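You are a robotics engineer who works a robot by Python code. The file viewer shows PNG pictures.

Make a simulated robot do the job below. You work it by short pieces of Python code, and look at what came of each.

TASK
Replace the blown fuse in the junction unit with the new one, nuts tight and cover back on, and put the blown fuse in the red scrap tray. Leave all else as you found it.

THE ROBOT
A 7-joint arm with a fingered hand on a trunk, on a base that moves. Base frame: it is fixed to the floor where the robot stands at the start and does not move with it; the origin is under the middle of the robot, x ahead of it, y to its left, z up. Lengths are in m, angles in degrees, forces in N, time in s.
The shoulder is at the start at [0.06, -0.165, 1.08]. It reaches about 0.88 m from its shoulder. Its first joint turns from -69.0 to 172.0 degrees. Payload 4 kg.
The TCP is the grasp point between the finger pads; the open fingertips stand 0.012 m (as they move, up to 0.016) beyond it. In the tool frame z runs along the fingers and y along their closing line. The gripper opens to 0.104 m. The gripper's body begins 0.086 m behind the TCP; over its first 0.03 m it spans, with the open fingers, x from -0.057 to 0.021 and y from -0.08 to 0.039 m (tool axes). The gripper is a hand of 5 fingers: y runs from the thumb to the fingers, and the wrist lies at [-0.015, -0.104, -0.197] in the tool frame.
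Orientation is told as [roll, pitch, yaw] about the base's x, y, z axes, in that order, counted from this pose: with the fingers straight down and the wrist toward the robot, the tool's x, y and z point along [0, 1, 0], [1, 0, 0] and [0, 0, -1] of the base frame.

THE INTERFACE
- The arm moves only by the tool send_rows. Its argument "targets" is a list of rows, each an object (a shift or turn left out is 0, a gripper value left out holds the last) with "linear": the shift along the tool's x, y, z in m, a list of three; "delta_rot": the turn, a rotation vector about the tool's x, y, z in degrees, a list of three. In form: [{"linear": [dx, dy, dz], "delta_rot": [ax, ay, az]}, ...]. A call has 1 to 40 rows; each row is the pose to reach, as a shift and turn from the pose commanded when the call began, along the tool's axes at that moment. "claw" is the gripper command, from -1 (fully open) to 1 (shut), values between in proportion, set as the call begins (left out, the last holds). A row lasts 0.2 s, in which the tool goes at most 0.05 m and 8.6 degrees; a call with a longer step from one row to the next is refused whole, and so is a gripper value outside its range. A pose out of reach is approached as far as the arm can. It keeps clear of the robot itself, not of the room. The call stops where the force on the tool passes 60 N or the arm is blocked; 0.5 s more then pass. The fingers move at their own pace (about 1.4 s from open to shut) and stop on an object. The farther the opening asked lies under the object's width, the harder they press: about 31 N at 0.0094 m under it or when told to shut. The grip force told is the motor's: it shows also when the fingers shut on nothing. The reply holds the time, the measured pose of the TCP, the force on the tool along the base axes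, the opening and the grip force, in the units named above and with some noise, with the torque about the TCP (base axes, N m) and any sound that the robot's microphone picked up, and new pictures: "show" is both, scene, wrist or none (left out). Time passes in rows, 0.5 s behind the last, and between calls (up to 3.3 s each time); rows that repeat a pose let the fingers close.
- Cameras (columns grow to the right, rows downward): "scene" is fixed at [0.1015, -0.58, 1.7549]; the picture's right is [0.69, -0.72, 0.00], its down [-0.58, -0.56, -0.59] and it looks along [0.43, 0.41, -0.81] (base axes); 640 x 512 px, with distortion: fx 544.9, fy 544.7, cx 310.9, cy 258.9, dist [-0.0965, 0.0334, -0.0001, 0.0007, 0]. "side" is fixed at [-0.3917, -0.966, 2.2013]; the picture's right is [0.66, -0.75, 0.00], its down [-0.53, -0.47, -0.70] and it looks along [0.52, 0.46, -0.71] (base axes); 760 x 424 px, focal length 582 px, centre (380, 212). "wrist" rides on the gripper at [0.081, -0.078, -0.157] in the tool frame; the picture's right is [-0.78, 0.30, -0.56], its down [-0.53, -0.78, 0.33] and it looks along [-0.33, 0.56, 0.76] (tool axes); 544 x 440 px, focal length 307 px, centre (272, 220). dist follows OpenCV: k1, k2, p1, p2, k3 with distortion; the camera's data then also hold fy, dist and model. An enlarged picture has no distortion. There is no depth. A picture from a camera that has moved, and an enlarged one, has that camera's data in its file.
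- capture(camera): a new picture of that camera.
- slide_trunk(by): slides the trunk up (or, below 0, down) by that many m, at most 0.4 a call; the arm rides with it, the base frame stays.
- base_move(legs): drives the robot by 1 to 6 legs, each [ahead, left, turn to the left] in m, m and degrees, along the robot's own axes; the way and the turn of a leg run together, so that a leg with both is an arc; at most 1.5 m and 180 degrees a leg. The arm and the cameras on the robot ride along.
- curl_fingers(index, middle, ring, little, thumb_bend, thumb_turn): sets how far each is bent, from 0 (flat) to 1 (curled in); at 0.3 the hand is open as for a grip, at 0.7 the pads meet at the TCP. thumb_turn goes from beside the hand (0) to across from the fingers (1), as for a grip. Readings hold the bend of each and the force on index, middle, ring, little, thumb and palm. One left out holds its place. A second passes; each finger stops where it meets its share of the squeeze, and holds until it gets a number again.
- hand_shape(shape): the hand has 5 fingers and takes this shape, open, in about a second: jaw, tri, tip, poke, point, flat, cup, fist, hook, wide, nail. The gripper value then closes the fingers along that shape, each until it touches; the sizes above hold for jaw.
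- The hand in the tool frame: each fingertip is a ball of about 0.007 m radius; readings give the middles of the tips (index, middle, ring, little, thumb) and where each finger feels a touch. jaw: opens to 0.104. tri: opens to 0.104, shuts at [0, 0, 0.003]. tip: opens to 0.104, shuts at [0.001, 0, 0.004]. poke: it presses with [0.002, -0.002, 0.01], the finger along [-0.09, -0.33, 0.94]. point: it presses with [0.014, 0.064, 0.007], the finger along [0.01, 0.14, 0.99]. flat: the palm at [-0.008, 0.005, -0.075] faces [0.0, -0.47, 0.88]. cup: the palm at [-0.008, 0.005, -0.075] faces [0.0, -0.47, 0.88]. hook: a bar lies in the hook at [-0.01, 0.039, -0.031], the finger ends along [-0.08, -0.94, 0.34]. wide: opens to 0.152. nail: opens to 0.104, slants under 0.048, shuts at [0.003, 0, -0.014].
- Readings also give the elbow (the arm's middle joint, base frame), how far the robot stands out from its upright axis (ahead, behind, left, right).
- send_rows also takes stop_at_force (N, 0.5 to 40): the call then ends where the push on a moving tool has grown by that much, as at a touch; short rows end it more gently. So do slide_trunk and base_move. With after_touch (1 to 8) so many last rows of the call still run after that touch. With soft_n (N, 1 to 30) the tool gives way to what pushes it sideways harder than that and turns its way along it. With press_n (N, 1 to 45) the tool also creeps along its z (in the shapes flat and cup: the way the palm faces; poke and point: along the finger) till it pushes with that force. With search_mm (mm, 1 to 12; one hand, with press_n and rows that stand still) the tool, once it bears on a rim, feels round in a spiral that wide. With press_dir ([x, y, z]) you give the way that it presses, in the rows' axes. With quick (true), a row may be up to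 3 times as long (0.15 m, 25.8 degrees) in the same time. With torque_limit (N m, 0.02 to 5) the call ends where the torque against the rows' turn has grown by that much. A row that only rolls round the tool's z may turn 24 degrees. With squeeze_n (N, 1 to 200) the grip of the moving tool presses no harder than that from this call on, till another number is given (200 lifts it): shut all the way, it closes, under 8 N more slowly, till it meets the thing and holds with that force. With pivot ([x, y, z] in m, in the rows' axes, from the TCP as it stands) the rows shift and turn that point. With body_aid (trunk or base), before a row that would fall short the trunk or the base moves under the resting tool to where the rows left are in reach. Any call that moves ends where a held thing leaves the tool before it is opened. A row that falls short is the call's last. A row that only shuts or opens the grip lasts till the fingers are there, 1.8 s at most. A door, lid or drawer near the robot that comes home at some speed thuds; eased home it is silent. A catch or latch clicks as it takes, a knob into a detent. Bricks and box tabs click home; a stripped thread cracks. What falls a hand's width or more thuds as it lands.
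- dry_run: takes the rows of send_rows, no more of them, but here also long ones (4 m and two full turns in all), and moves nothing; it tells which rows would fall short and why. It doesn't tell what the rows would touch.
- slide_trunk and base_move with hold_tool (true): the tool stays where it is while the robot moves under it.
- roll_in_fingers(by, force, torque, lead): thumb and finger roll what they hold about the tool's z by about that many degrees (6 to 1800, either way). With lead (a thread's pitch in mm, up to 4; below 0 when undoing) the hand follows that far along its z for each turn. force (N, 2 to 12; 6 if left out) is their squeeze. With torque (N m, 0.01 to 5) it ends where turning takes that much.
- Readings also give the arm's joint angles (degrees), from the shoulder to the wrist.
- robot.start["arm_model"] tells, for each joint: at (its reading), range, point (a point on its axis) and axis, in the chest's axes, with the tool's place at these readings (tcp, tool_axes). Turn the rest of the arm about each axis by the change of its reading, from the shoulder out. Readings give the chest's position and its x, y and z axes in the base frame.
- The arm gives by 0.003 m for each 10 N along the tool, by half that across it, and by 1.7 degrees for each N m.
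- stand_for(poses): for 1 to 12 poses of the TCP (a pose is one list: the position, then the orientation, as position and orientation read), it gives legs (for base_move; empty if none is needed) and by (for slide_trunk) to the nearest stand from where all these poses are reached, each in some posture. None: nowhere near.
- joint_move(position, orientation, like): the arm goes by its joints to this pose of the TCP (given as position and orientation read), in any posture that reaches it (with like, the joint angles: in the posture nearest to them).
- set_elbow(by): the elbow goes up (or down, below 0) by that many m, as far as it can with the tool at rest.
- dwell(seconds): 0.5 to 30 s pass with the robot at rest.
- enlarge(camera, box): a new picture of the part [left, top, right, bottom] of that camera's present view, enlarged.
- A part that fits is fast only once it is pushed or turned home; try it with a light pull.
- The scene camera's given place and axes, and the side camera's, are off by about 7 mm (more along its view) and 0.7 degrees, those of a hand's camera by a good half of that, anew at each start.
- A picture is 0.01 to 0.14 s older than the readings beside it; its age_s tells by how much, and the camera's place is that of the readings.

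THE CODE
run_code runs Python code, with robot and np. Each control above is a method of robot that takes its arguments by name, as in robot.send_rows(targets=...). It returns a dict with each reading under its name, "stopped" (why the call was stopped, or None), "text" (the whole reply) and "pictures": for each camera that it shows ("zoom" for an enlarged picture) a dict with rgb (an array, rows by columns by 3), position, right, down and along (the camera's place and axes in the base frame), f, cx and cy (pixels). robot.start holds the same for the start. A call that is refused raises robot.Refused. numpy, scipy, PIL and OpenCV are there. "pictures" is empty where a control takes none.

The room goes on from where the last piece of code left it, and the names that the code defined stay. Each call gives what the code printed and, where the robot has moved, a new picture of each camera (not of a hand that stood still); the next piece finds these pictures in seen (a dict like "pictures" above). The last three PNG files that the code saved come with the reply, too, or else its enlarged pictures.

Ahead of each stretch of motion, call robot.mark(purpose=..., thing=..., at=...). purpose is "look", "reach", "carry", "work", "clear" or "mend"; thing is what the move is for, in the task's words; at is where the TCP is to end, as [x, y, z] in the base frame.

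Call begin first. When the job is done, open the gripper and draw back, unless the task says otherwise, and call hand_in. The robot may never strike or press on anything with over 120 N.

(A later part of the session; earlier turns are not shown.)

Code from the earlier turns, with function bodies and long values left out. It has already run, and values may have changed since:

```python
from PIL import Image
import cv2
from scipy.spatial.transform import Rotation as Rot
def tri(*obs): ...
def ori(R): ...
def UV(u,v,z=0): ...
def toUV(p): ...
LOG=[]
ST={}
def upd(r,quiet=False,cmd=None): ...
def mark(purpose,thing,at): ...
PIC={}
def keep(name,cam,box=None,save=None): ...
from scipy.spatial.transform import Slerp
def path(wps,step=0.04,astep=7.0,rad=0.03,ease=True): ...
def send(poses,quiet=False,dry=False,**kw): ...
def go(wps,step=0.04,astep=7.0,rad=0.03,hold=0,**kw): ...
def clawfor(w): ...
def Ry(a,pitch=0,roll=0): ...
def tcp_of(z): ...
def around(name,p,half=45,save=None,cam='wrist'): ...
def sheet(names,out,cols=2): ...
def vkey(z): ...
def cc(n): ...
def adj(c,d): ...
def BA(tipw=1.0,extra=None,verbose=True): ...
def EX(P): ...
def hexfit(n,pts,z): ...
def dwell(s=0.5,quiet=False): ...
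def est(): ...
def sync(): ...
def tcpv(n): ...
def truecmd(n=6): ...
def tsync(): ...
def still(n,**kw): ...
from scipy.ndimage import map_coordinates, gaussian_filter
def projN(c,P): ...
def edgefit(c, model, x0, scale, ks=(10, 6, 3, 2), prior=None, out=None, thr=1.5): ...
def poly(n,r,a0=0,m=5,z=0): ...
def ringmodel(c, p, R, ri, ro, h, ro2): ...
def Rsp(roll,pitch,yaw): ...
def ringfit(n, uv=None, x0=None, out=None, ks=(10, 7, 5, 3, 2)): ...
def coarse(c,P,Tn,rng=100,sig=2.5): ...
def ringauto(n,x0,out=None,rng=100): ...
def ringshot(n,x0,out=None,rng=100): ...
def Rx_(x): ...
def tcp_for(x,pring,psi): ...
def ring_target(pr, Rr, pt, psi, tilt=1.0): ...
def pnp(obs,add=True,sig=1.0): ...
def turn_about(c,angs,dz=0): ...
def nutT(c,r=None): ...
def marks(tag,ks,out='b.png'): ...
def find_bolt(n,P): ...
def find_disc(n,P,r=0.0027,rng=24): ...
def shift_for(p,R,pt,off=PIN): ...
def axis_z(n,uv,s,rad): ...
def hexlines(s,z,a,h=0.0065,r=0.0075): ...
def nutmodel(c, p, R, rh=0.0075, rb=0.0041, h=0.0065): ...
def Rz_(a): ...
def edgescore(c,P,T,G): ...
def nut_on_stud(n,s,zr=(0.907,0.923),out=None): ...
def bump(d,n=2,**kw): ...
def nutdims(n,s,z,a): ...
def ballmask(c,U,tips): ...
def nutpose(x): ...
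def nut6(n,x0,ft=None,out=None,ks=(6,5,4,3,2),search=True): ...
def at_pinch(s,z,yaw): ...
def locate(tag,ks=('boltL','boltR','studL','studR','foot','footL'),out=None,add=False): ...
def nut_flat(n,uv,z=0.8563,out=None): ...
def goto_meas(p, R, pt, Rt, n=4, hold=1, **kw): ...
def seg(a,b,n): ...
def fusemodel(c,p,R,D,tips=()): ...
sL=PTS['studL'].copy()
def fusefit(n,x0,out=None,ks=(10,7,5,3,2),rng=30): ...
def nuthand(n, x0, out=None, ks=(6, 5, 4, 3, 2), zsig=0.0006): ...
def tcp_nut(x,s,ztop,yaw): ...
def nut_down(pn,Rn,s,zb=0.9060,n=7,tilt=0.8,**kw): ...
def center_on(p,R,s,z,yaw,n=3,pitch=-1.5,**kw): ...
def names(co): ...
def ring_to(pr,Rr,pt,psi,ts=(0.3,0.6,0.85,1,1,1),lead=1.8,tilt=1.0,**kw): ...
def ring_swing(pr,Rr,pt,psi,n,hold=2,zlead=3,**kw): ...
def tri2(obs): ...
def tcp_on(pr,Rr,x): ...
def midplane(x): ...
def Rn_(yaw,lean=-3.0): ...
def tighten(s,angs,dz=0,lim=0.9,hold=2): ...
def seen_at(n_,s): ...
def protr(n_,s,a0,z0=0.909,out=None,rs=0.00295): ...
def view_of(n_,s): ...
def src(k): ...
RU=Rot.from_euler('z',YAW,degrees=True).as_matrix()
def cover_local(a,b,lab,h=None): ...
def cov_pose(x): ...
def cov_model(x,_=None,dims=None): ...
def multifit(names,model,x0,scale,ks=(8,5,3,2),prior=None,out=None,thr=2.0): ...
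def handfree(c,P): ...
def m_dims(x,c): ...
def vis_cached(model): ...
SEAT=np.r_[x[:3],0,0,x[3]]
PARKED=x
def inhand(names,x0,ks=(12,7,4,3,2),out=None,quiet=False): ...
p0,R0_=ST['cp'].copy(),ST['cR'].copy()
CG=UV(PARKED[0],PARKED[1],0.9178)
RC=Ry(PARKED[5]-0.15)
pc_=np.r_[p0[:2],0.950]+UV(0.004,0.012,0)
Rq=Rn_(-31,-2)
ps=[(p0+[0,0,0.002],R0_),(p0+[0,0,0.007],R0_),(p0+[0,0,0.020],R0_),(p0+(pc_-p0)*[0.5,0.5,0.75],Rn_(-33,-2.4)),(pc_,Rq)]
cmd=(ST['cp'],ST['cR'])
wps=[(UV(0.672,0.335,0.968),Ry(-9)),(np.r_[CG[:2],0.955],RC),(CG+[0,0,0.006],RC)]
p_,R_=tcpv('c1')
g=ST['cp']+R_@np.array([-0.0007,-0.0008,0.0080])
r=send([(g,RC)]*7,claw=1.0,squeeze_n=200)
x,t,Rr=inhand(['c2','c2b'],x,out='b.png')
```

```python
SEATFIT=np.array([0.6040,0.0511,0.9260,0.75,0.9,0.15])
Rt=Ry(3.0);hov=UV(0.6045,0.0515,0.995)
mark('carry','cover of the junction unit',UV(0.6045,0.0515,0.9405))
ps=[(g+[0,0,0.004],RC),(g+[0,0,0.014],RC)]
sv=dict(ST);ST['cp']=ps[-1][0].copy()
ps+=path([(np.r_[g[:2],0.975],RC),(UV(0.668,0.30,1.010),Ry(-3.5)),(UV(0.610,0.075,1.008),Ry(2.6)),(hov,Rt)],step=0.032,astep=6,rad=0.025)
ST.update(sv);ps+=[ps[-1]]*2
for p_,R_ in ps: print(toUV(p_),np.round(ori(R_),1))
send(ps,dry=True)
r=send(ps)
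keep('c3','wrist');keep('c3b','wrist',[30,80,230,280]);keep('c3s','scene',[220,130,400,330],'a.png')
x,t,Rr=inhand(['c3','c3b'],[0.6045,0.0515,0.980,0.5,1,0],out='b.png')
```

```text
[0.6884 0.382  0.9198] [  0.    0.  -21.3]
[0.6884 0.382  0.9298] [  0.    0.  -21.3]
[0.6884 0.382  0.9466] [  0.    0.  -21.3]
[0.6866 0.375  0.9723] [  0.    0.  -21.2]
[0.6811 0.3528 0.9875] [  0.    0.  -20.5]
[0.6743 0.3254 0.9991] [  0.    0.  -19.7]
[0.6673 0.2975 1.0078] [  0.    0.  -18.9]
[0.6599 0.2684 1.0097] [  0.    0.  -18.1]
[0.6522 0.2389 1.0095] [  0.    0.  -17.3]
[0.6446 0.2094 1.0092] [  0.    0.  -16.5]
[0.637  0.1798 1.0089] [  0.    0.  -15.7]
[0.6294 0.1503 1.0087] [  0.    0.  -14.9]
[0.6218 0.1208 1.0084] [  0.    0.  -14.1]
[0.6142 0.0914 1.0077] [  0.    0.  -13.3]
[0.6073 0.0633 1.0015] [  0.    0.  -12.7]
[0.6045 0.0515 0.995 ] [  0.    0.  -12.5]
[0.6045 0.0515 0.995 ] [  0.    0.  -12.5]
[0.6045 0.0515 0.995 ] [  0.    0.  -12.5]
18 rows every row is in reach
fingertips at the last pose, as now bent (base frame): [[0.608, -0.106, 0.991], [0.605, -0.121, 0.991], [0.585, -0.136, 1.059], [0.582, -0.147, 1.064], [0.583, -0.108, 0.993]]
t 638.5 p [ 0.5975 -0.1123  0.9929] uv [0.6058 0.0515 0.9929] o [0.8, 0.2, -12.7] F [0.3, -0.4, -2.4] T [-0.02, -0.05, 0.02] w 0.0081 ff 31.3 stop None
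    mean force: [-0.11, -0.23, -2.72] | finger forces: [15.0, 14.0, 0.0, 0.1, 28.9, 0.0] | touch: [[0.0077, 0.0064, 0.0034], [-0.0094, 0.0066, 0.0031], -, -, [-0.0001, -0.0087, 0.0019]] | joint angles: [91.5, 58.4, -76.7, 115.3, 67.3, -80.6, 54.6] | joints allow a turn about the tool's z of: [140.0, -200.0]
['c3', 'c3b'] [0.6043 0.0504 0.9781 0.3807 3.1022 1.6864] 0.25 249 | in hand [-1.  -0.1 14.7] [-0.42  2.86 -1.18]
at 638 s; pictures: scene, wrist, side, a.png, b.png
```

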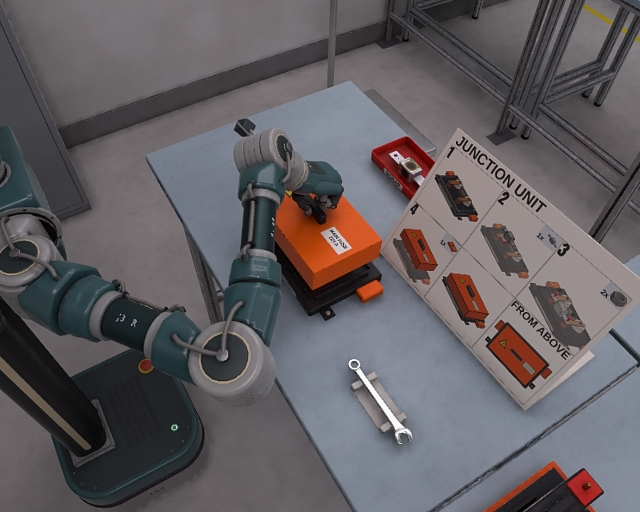

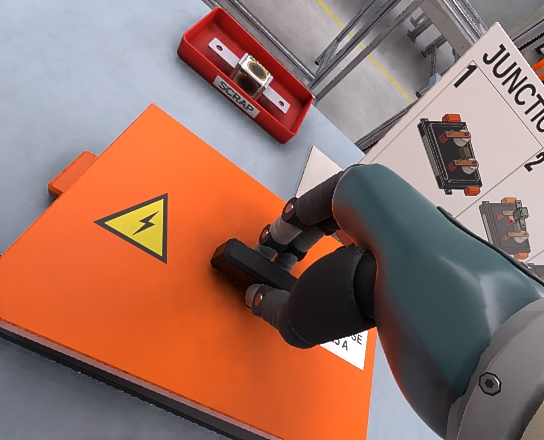

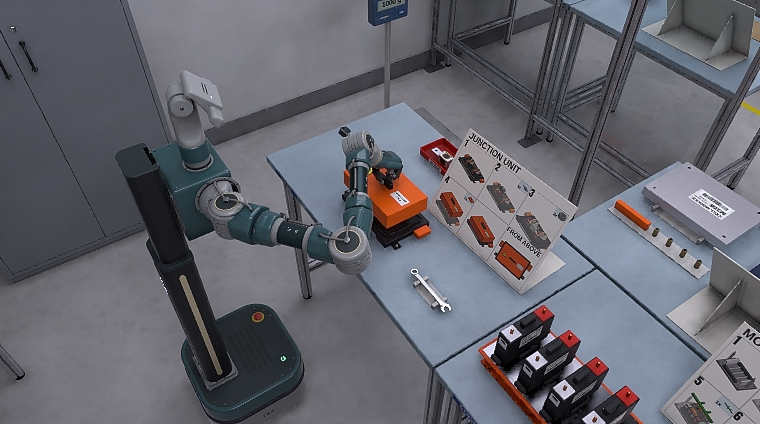

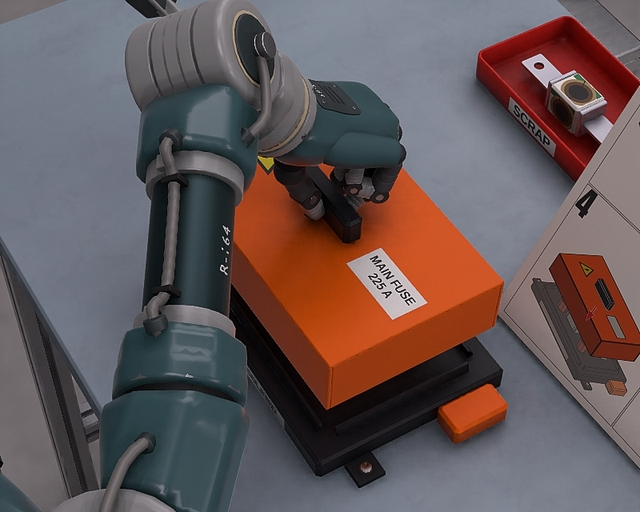

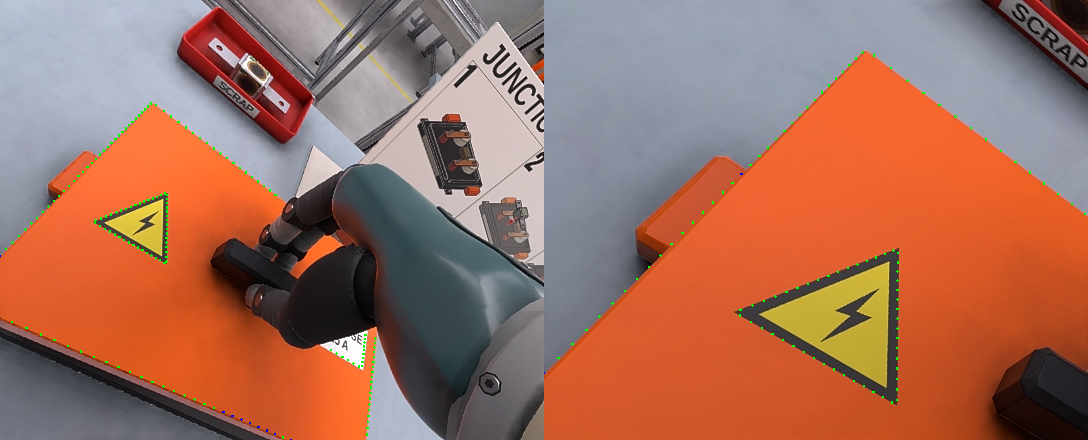

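```python
def cov_goto(x,xt,n=5,hold=2,**kw):
    pc,Rc=cov_pose(x);pt,Rt_=cov_pose(xt);D=Rt_@Rc.T
    p0=ST['cp'].copy();tR=D@ST['cR'];p_,R_=tcpv(CN);tp=p0+(pt+D@(p_-pc)-p_)
    sl=Slerp([0,1],Rot.from_matrix([ST['cR'],tR]));ps=[]
    for i in range(1,n+1):
        t=i/n;t=1-(1-t)**1.5;a=min(1,1.6*t);ps.append((p0+(tp-p0)*[a,a,t],sl(a).as_matrix()))
    print('to',toUV(tp),ori(tR))
    return send(ps+[ps[-1]]*hold,**kw)
def scenefit(n,x0,z=None,out=None,ks=(8,5,3,2)):
    c=cc(n)
    def m(y,c_):
        P,T,v=cov_model(y);return P,T,v
    pr=(lambda y:[(y[2]-z)*1e6]) if z is not None else None
    # plain prior outside the robust loss: fix z
    if z is not None:
        y,e,k=multifit([n],lambda y,c_:cov_model(np.r_[y[:2],z,y[2:]]),np.r_[x0[:2],x0[3:]],[1e-3]*2+[1]*3,ks=ks,out=out);y=np.r_[y[:2],z,y[2:]]
    else: y,e,k=multifit([n],m,x0,[1e-3]*3+[1]*3,ks=ks,out=out)
    print(n,np.round(y,4),e,k);return y
ZS=scenefit('zs',SEAT,0.926);scenefit('c3s',x-[0,0,0,0.75,0.9,0.15],x[2]);scenefit('s_cov',PARKED,0.9027)
CN='c3';XT=np.array([0.6042,0.0513,0.9400,0.6,0.9,0.15])
r=cov_goto(x,XT,n=5,hold=2)
keep('c4','wrist');keep('c4b','wrist',[30,80,230,280]);keep('c4s','scene',[235,170,395,330],'a.png')
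x,t,Rr=inhand(['c4','c4b'],XT,out='b.png');scenefit('c4s',x-[0,0,0,0.75,0.9,0.15],x[2],out='c.png')
```

```text
zs [ 0.6037  0.0513  0.926  -0.0969  0.9977  0.0545] 0.26 241
c3s [0.6043 0.0523 0.9781 1.1025 2.7158 1.944 ] 0.24 211
s_cov [ 0.6892  0.383   0.9027  0.1746  0.5849 -5.5061] 0.47 241
to [0.6039 0.0523 0.9569] [  0.1689  -2.2066 -14.0473]
t 639.9 p [ 0.5954 -0.1108  0.9577] uv [0.6034 0.0523 0.9577] o [0.8, -1.6, -13.9] F [0.4, 0.7, -2.5] T [0.02, 0.0, 0.05] w 0.0081 ff 31.3 stop None
    mean force: [-0.1, 0.35, -2.21] | finger forces: [15.0, 14.0, 0.0, 0.1, 28.8, 0.1] | touch: [[0.0077, 0.0072, 0.004], [-0.0091, 0.0077, 0.0044], -, -, [-0.0002, -0.0095, 0.0022]] | joint angles: [86.9, 59.7, -78.4, 118.5, 60.3, -77.1, 59.0] | joints allow a turn about the tool's z of: [140.0, -210.0]
['c4', 'c4b'] [0.6042 0.0514 0.9422 0.4298 1.2146 0.4804] 0.26 252 | in hand [-1.  -0.2 14.6] [-0.35  2.92 -1.22]
c4s [0.6022 0.0529 0.9422 0.3141 0.9896 0.4611] 0.25 193
at 640 s; pictures: scene, wrist, side, a.png, b.png, c.png
```

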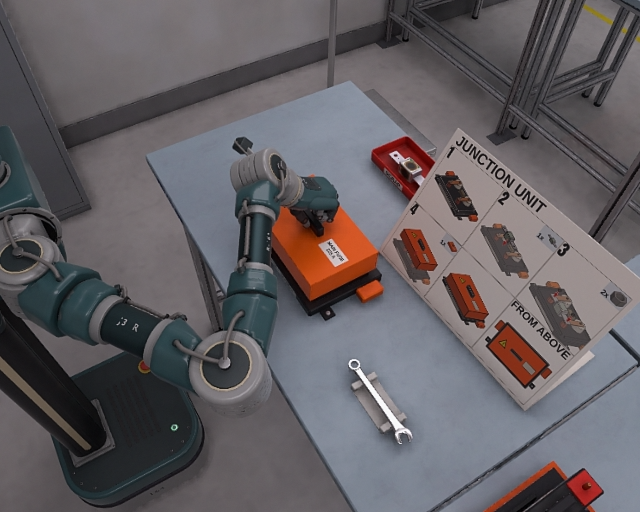

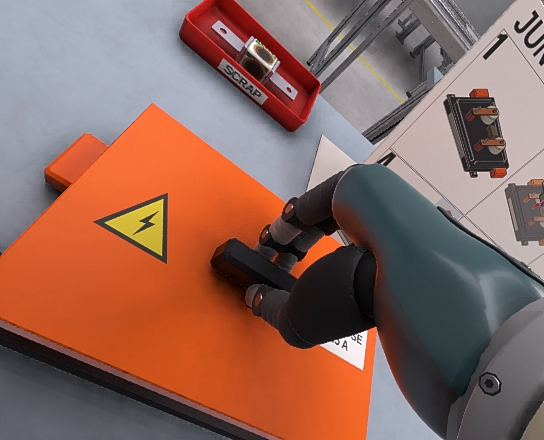

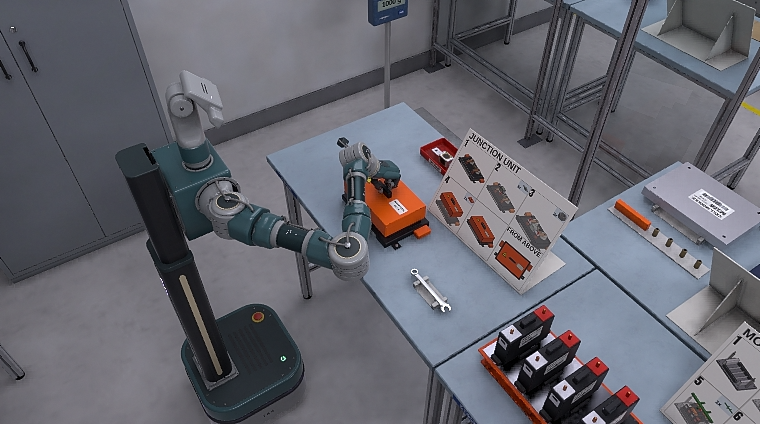

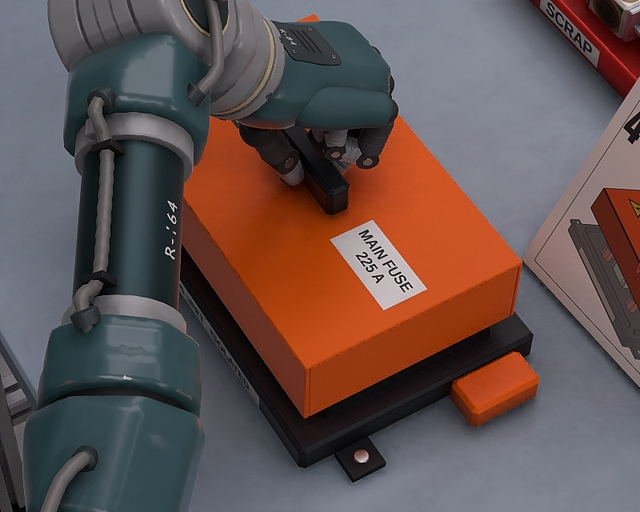

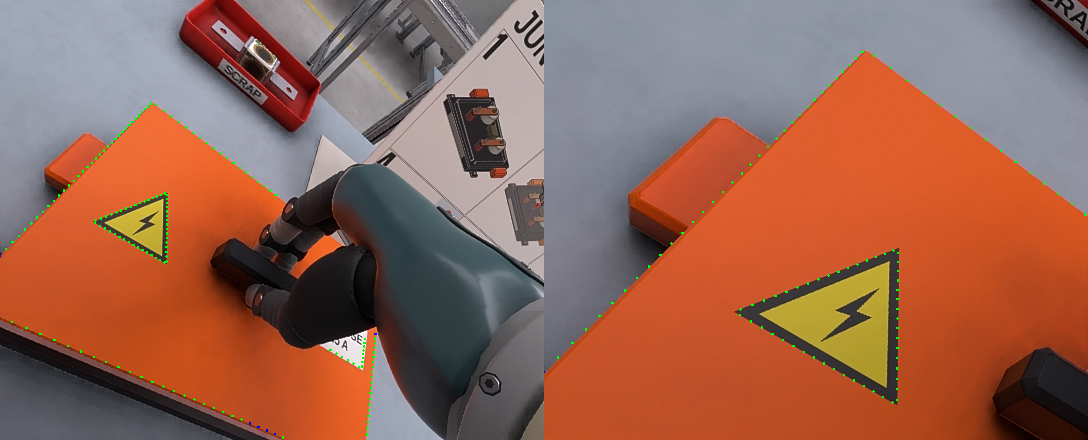

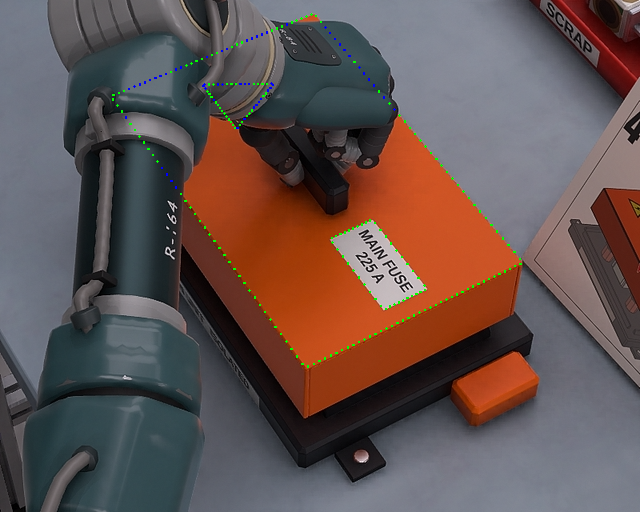

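```python
def ortho(n,u0,u1,v0,v1,z,res=0.0001):
    c=cc(n);us=np.arange(u1,u0,-res);vs=np.arange(v1,v0,-res);V,U=np.meshgrid(vs,us)
    P=(RU@np.c_[U.ravel(),V.ravel(),np.full(U.size,z)].T).T;q=projN(c,P)
    return cv2.remap(c['rgb'],(q[:,0]-0.5).reshape(U.shape).astype(np.float32),(q[:,1]-0.5).reshape(U.shape).astype(np.float32),cv2.INTER_LINEAR)
print(UV(1,0,0),RU[:,0])
print(tri((cc('w6b'),167,86),(cc('z0'),72,139))[0] if 0 else '', toUV(tri((cc('c4b'),174,117),(cc('z0'),75,139))[0]))
ZB=0.874
ims={n:ortho(n,0.595,0.675,0.165,0.225,ZB) for n in ('w2b','w3a','w4b','w5b','w6b','c3b','c4b','z0')}
S=Image.new('RGB',(600*4,800*2))
for i,(n,im) in enumerate(ims.items()): S.paste(Image.fromarray(im),(600*(i%4),800*(i//4)))
S.resize((1200,800)).save('a.png')
```

```text
[ 0.9636 -0.2672  0.    ] [ 0.9636 -0.2672 -0.    ]
 [0.6709 0.2078 0.8713]
at 640 s; pictures: a.png
```

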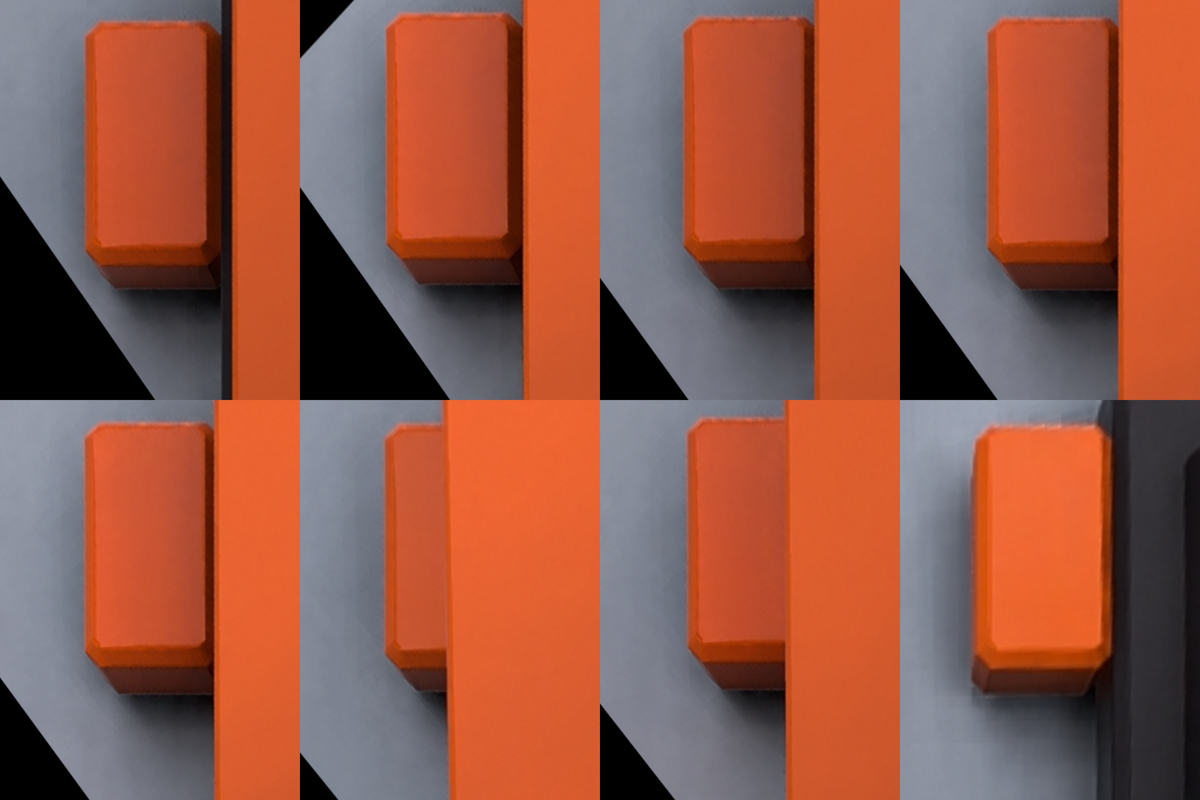

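```python
CN='c4';XT=x.copy();XT[0]+=0.0008;XT[1]-=0.0008;XT[2]=0.9215;XT[3]+=0.1;XT[4]-=0.2;XT[5]-=0.2
pc,Rc=cov_pose(x);pt,Rt_=cov_pose(XT);D=Rt_@Rc.T;p0=ST['cp'].copy();tR=D@ST['cR'];p_,R_=tcpv(CN);tp=p0+(pt+D@(p_-pc)-p_)
ps=[(np.r_[tp[:2],p0[2]+(tp[2]-p0[2])*t],tR) for t in np.arange(1,8)/7]
print(toUV(tp))
r=send(ps,stop_at_force=5)
keep('c5','wrist');keep('c5b','wrist',[30,80,230,280]);keep('c5s','scene',[235,170,395,330],'a.png')
x,t,Rr=inhand(['c5','c5b'],np.r_[XT[:2],ST['p'][2]-0.0146,XT[3:]],out='b.png');scenefit('c5s',x-[0,0,0,0.75,0.9,0.15],x[2])
```

```text
[0.6046 0.0515 0.9362]
t 642.1 p [ 0.5955 -0.1099  0.9396] uv [0.6032 0.0532 0.9396] o [1.0, -2.4, -14.4] F [2.1, 1.0, -0.4] T [0.02, 0.0, 0.01] w 0.0083 ff 30.9 stop stopped in row 7: the force on the tool changed by as much as was asked; the commanded pose now lies on the row's line, as far along as the tool got
    finger forces: [13.9, 15.6, 0.0, 0.1, 27.5, 0.0] | touch: [[0.006, 0.0066, 0.0043], [-0.0093, 0.0061, 0.0043], -, -, [-0.0017, -0.0096, 0.0024]] | joint angles: [84.5, 60.1, -79.1, 119.3, 57.2, -75.3, 60.7] | joints allow a turn about the tool's z of: [120.0, -210.0] | stopped in row 7: the force on the tool changed by as much as was asked; the commanded pose now lies on the row's line, as far along as the tool got
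['c5', 'c5b'] [0.6049 0.0513 0.9249 0.2472 1.1461 0.2163] 0.25 255 | in hand [-1.7 -0.1 14.4] [-0.64  3.47 -0.99]
c5s [0.6033 0.0515 0.9249 0.1675 0.8733 0.1981] 0.26 189
at 642 s; pictures: scene, wrist, side, a.png, b.png
```

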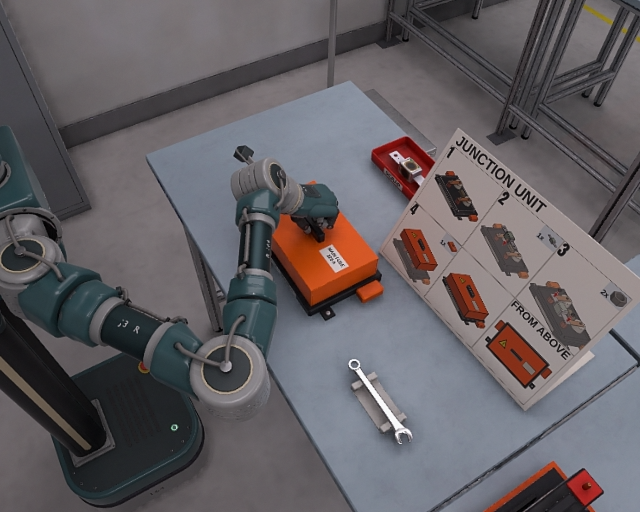

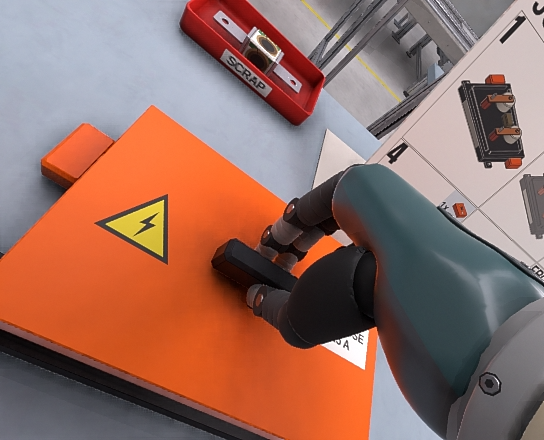

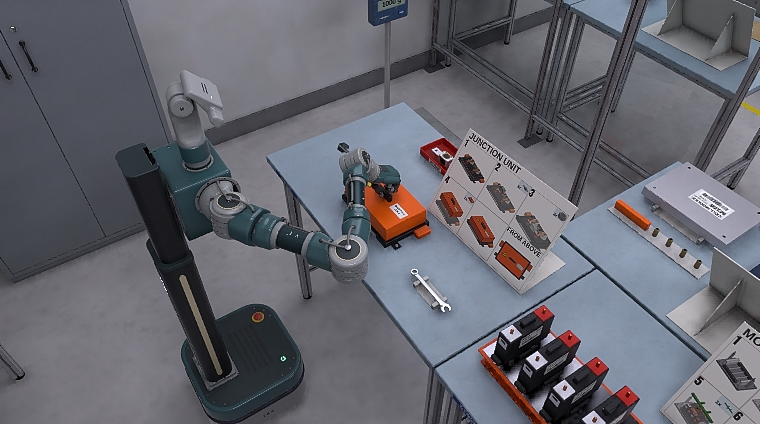

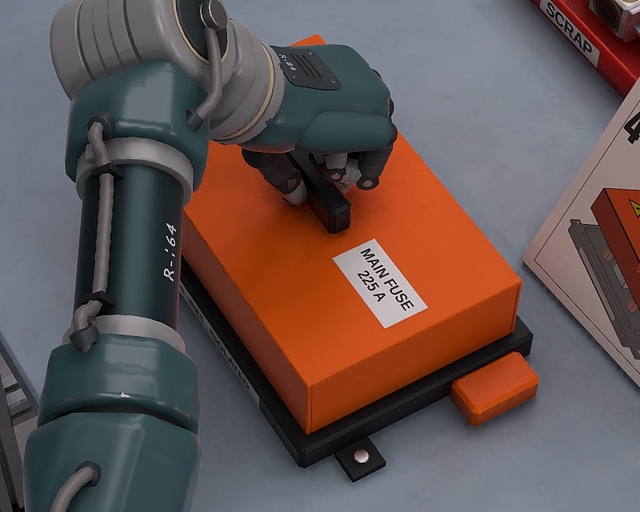

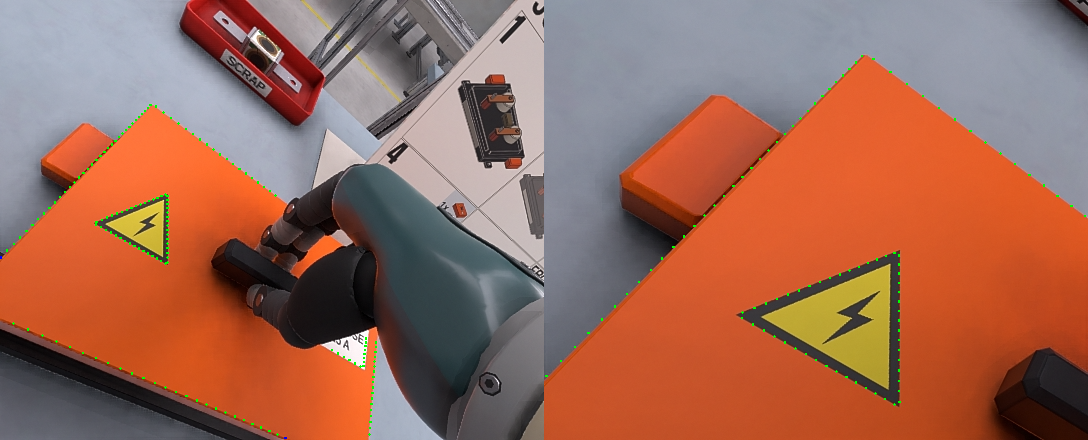

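```python
tsync()
mark('work','cover of the junction unit',ST['cp']-[0,0,0.002])
dn=ST['cR'].T@np.array([0,0,-1.0])
r=still(6,press_n=22,press_dir=[float(a) for a in dn])
print(r['text'])
keep('c6','wrist');keep('c6b','wrist',[30,80,230,280]);keep('c6s','scene',[235,170,395,330],'a.png')
x,t,Rr=inhand(['c6','c6b'],x,out='b.png');scenefit('c6s',ZS,0.926)
```

```text
t 643.5 p [ 0.5959 -0.1118  0.9379] uv [0.6041 0.0515 0.9379] o [1.2, -3.1, -14.6] F [0.9, -2.3, 18.5] T [0.03, 0.02, -0.09] w 0.0088 ff 31.0 stop None
    mean force: [1.07, -1.24, 14.39] | finger forces: [19.6, 15.9, 0.0, 0.0, 33.9, 0.0] | touch: [[0.0099, 0.0066, 0.004], [-0.0091, 0.007, 0.0033], -, -, [0.0007, -0.0092, 0.0018]] | joint angles: [83.8, 60.2, -78.9, 119.0, 56.1, -74.6, 61.0] | joints allow a turn about the tool's z of: [120.0, -210.0]
clock: 643.5
position: [0.5959, -0.1118, 0.9379]
orientation: [1.2, -3.1, -14.6]
wrist_force: [0.9, -2.3, 18.5]
mean force: [1.07, -1.24, 14.39]
torque: [0.03, 0.02, -0.09]
gripper_width: 0.0088
finger_force: 31.0
shape: tri
bend: [0.67, 0.68, 1.0, 1.0, 0.64, 1.0]
finger forces: [19.6, 15.9, 0.0, 0.0, 33.9, 0.0]
fingertips: [[0.0094, 0.011, 0.0042], [-0.0083, 0.011, 0.0032], [-0.0253, -0.0041, -0.0651], [-0.037, -0.0051, -0.071], [-0.0002, -0.0126, 0.0027]]
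touch: [[0.0099, 0.0066, 0.004], [-0.0091, 0.007, 0.0033], -, -, [0.0007, -0.0092, 0.0018]]
joint angles: [83.8, 60.2, -78.9, 119.0, 56.1, -74.6, 61.0]
elbow: [0.2378, -0.3062, 1.0926]
joints allow a turn about the tool's z of: [120.0, -210.0]
trunk travel left (down, up): [-0.605, 0.305]
robot x, y, heading: [0.1217, 0.1979, -15.2]
stands out: [0.593, 0.24, 0.24, 0.524]
chest position: [0.1177, 0.1932, 1.1091]
chest axes: [[0.9648, -0.2632, -0.0001], [0.2632, 0.9647, 0.0027], [-0.0006, -0.0027, 1.0]]
['c6', 'c6b'] [0.6047 0.0515 0.9242 0.355  1.0612 0.0978] 0.25 253 | in hand [-0.3 -0.7 13.2] [-0.77  4.12 -0.76]
c6s [0.6028 0.0519 0.926  1.1244 1.0207 0.6662] 0.15 192
at 644 s; pictures: scene, wrist, side, a.png, b.png
```

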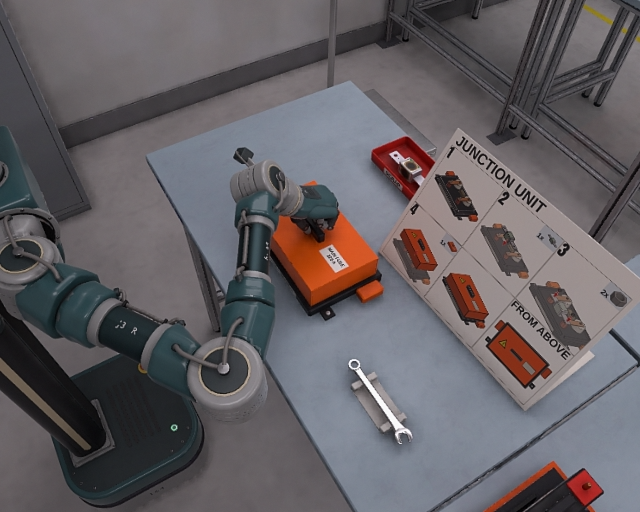

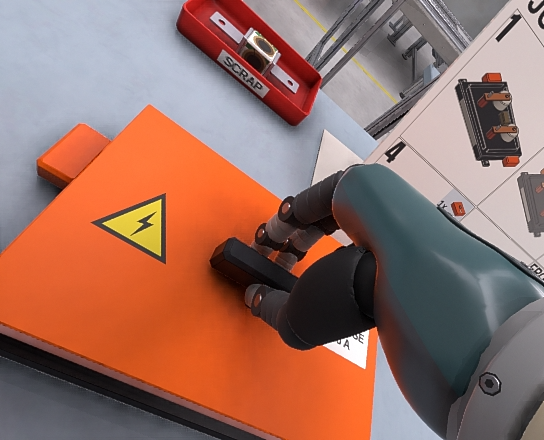

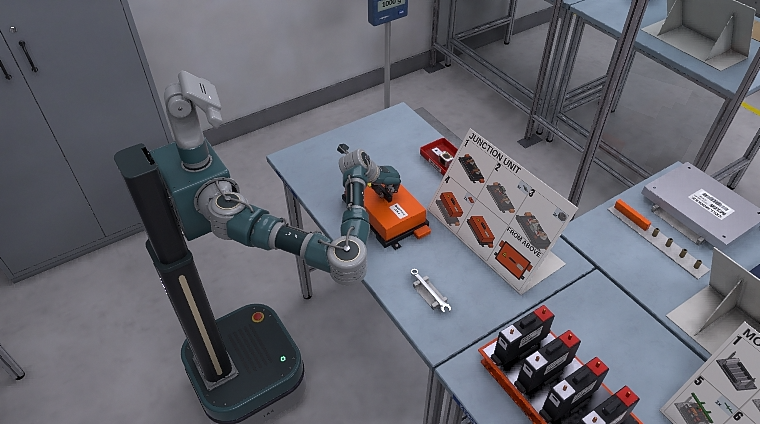

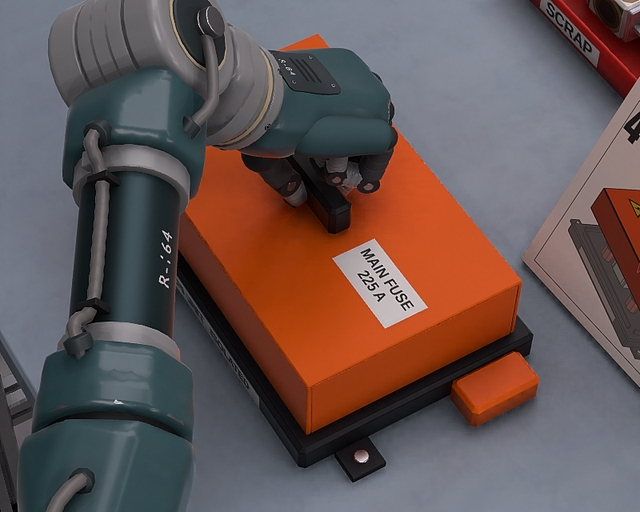

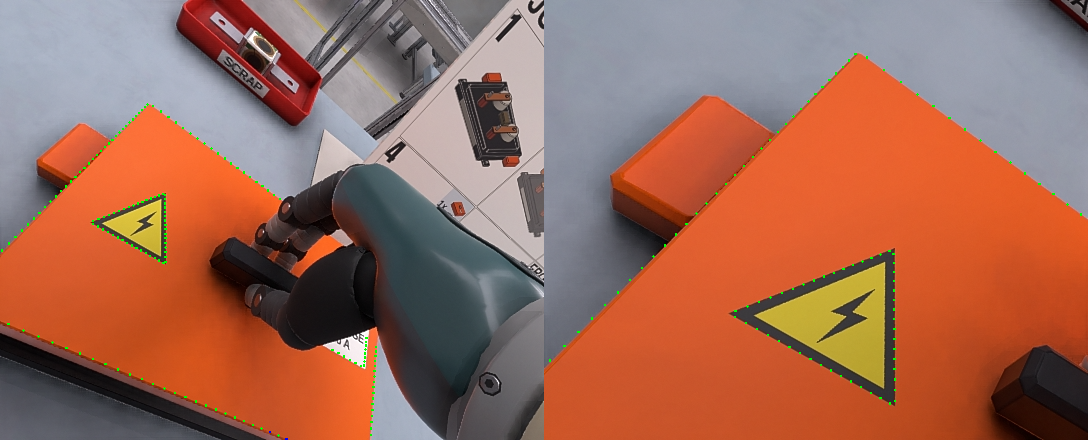

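```python
A=PIC['zs']['rgb'].astype(float)
def shift(a,b,box):
    x0,y0,x1,y1=box;f=lambda im: gaussian_filter(im[y0:y1,x0:x1].astype(np.float32).mean(2),0.8).astype(np.float32)
    W=np.eye(2,3,dtype=np.float32);cc_,W=cv2.findTransformECC(f(a),f(b),W,cv2.MOTION_TRANSLATION,(3,100,1e-6),None,1);return np.round(W[:,2],2),round(cc_,3)
for n in ('c5s','c6s'):
    B=PIC[n]['rgb']
    print(n,'label',shift(A,B,(328,240,435,332)),'far corner',shift(A,B,(495,255,524,300)),'near corner',shift(A,B,(290,360,335,410)),'foot',shift(A,B,(330,440,395,490)),'block',shift(A,B,(470,380,545,432)))
S=Image.new('RGB',(1500,750))
S.paste(Image.fromarray(PIC['zs']['rgb'][240:490,290:540]).resize((750,750),Image.LANCZOS),(0,0));S.paste(Image.fromarray(PIC['c6s']['rgb'][240:490,290:540]).resize((750,750),Image.LANCZOS),(750,0));S.save('a.png')
print([l['text'] for l in LOG if 'pop' in l['text']][0])
```

```text
c5s label (array([-0.31,  1.42], dtype=float32), 0.971) far corner (array([-0.19,  1.2 ], dtype=float32), 0.961) near corner (array([-0.35,  1.82], dtype=float32), 0.984) foot (array([-0.03, -0.02], dtype=float32), 1.0) block (array([-0.02, -0.12], dtype=float32), 0.997)
c6s label (array([-0.33,  1.44], dtype=float32), 0.969) far corner (array([-0.28,  1.38], dtype=float32), 0.925) near corner (array([-0.34,  1.8 ], dtype=float32), 0.981) foot (array([-0.05, -0.01], dtype=float32), 0.999) block (array([0.02, 0.03], dtype=float32), 0.998)
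clock: 13.6
position: [0.5957, -0.1096, 1.0149]
orientation: [0.0, 0.0, -15.5]
wrist_force: [-0.6, 0.2, -2.7]
torque: [-0.01, 0.02, 0.04]
gripper_width: 0.0074
finger_force: 31.1
shape: jaw
bend: [0.65, 0.66, 0.68, 0.71, 0.65, 1.0]
finger forces: [18.5, 7.0, 3.5, 0.1, 29.0, 0.0]
fingertips: [[0.0068, 0.013, 0.005], [-0.0092, 0.0118, 0.0039], [-0.0269, 0.0106, -0.0008], [-0.0435, 0.0071, -0.0119], [0.001, -0.0132, 0.002]]
touch: [[0.0084, 0.008, 0.0041], [-0.0102, 0.0068, 0.0049], [-0.0269, 0.0068, 0.0021], -, [0.0014, -0.0076, 0.003]]
joint angles: [116.2, 56.2, -97.8, 113.0, 77.4, -77.2, 58.7]
elbow: [0.2406, -0.2916, 1.1662]
joints allow a turn about the tool's z of: [140.0, -190.0]
trunk travel left (down, up): [-0.574, 0.336]
robot x, y, heading: [0.1218, 0.1979, -15.1]
stands out: [0.593, 0.24, 0.24, 0.51]
chest position: [0.1197, 0.1935, 1.0789]
chest axes: [[0.9649, -0.2628, -0.0026], [0.2628, 0.9649, 0.003], [0.0017, -0.0036, 1.0]]
heard: pop
at 644 s; pictures: a.png
```

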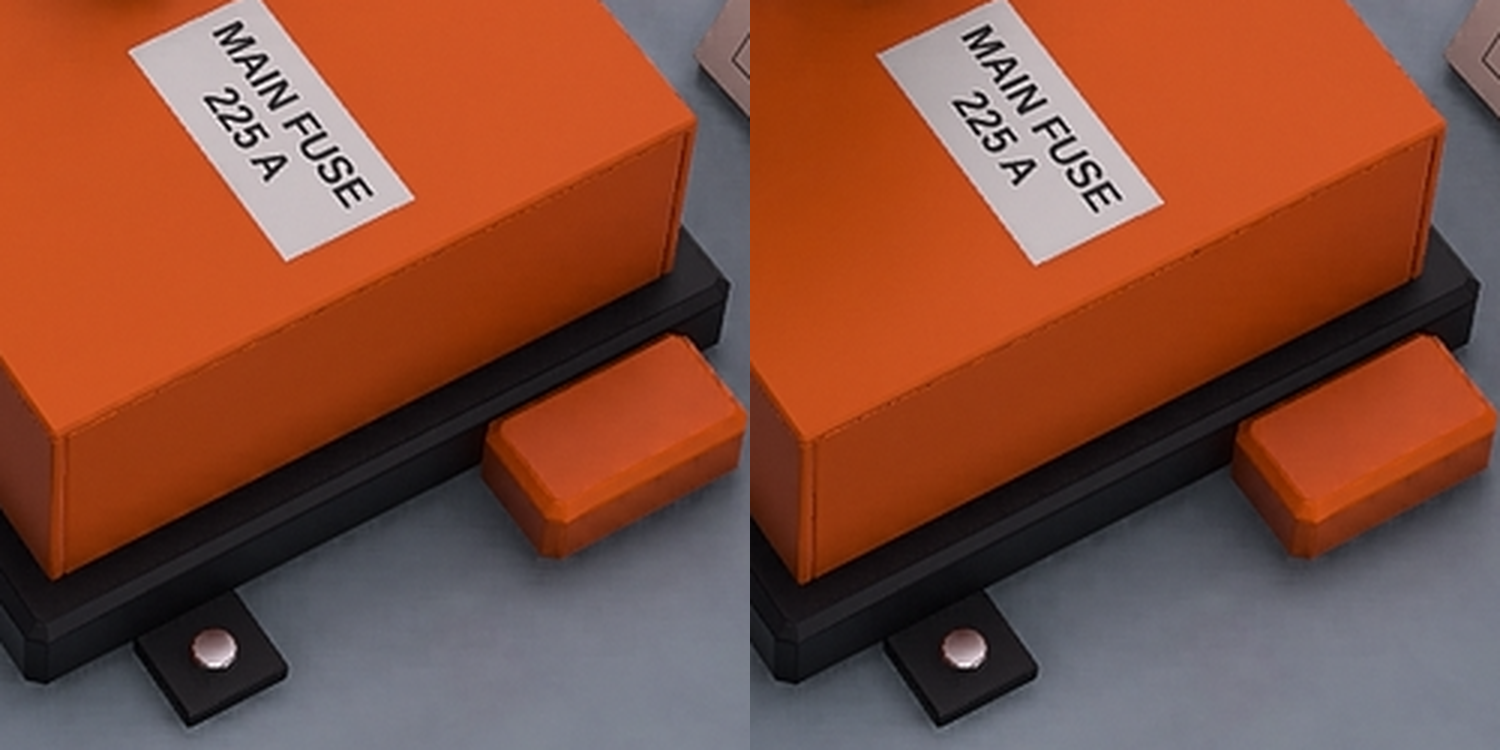

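```python
tsync();print(toUV(ST['cp']))
dn=ST['cR'].T@np.array([0,0,-1.0])
r=still(7,press_n=36,press_dir=[float(a) for a in dn])
print(r['fingertips'])
keep('c7','wrist');keep('c7b','wrist',[30,80,230,280]);keep('c7s','scene',[235,170,395,330],'a.png')
x,t,Rr=inhand(['c7','c7b'],x,out='b.png');B=PIC['c7s']['rgb'];print('label',shift(A,B,(328,240,435,332)),'near corner',shift(A,B,(290,360,335,410)))
```

```text
[0.6032 0.0525 0.9268]
t 645.2 p [ 0.5975 -0.1115  0.9371] uv [0.6056 0.0522 0.9371] o [1.2, -3.7, -14.7] F [1.2, -3.2, 32.3] T [-0.02, 0.05, -0.1] w 0.0093 ff 30.7 stop None
    mean force: [0.51, -2.79, 30.11] | finger forces: [21.0, 17.7, 0.1, 0.1, 37.0, 0.0] | touch: [[0.0103, 0.0076, 0.004], [-0.0088, 0.007, 0.0024], -, -, [0.0001, -0.0089, 0.0022]] | joint angles: [83.2, 60.3, -78.8, 119.1, 55.2, -74.0, 61.3] | joints allow a turn about the tool's z of: [120.0, -210.0] | heard: snap
[[0.0094, 0.011, 0.0042], [-0.0083, 0.011, 0.0032], [-0.0253, -0.0041, -0.0651], [-0.037, -0.0051, -0.071], [-0.0002, -0.0126, 0.0027]]
['c7', 'c7b'] [0.6052 0.0525 0.9242 0.3181 1.0432 0.126 ] 0.26 252 | in hand [-0.3 -0.8 12.2] [-1.01  4.73 -0.76]
label (array([0.08, 0.03], dtype=float32), 0.98) near corner (array([0.14, 0.42], dtype=float32), 0.973)
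at 645 s; pictures: scene, wrist, side, a.png, b.png
```

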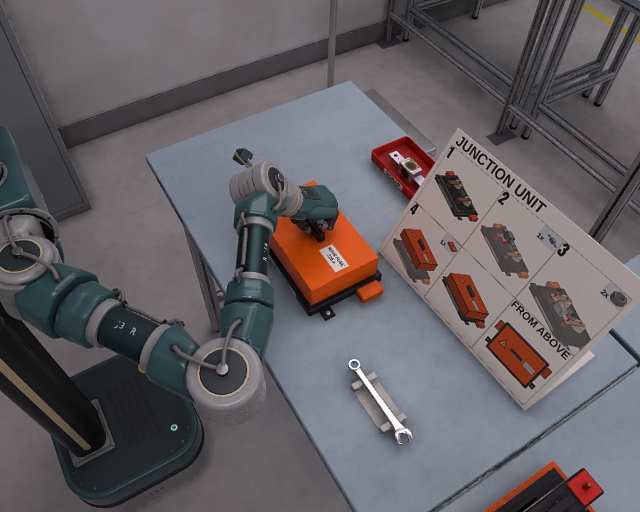

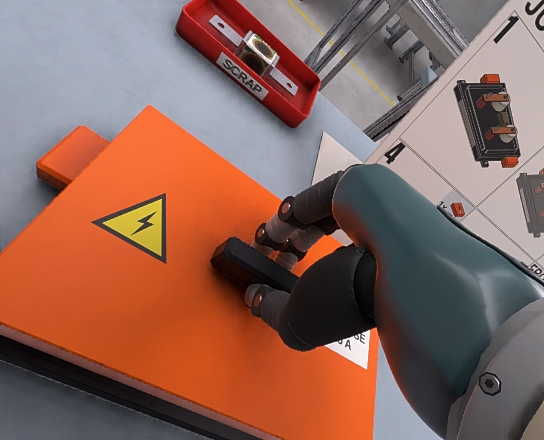

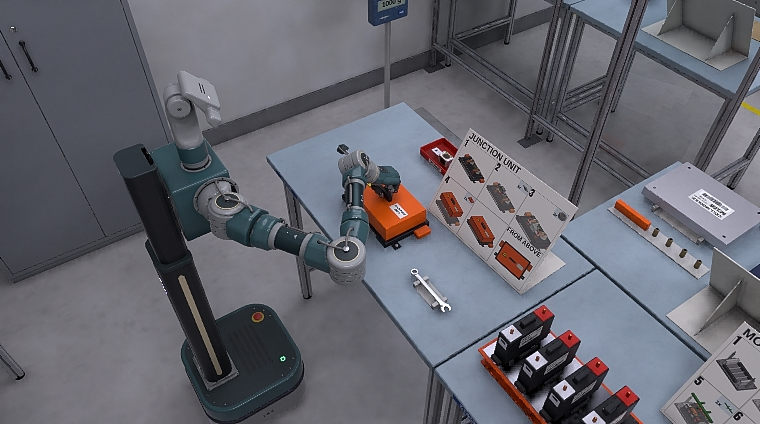

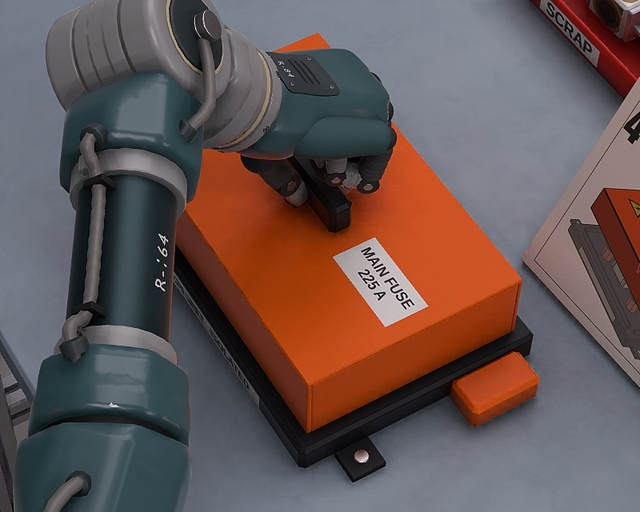

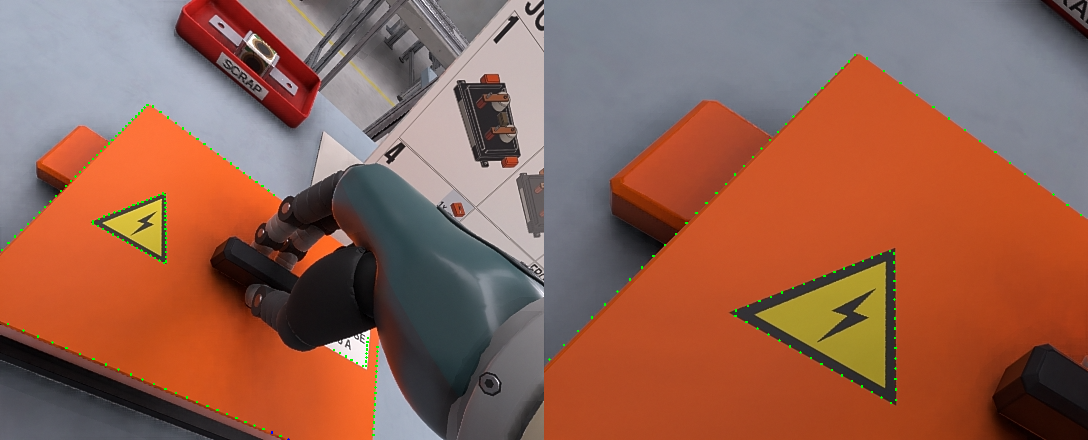

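```python
tsync();p0,R0_=ST['cp'].copy(),ST['cR'].copy();print(toUV(p0))
pend=UV(0.47,0.10,1.06)
mark('clear','cover of the junction unit',pend)
up=np.r_[p0[:2],0.938]
ps=[(np.r_[p0[:2],0.934],R0_),(up,R0_),(up+[0,0,0.001],R0_),(up+[0,0,0.008],R0_)]
sv=dict(ST);ST['cp']=ps[-1][0].copy()
ps+=path([(np.r_[p0[:2],1.0],Ry(0.5,-1.5)),(pend,Ry(0))],step=0.04,rad=0.025)
ST.update(sv)
send(ps,dry=True)
r=send(ps,claw=clawfor(0.07))
keep('e1','scene',[235,170,395,330],'a.png');keep('e2','scene',[355,115,465,203],'b.png');keep('e3','scene',[320,345,450,449],'c.png')
B=PIC['e1']['rgb'];print('label',shift(A,B,(328,240,435,332)),'triangle',shift(A,B,(200,90,285,150)),'near corner',shift(A,B,(290,360,335,410)))
```

```text
[0.6032 0.0525 0.9167]
11 rows every row is in reach
fingertips at the last pose, as now bent (base frame): [[0.493, -0.022, 1.055], [0.488, -0.041, 1.056], [0.469, -0.052, 1.124], [0.464, -0.063, 1.13], [0.467, -0.026, 1.057]]
t 648.5 p [ 0.4796 -0.0307  1.0573] uv [0.4704 0.0986 1.0573] o [-0.2, -0.4, -15.4] F [-0.1, -0.5, -0.1] T [0.0, -0.01, -0.02] w 0.0699 ff 0.1 stop None
    finger forces: [0.0, 0.0, 0.0, 0.1, 0.1, 0.0] | joint angles: [100.6, 56.1, -67.5, 136.5, 79.5, -100.7, 76.4] | joints allow a turn about the tool's z of: [130.0, -230.0]
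label (array([-0.  ,  0.01], dtype=float32), 1.0) triangle (array([0.01, 0.  ], dtype=float32), 0.998) near corner (array([-0.07,  0.  ], dtype=float32), 0.998)
at 648 s; pictures: scene, wrist, side, a.png, b.png, c.png
```

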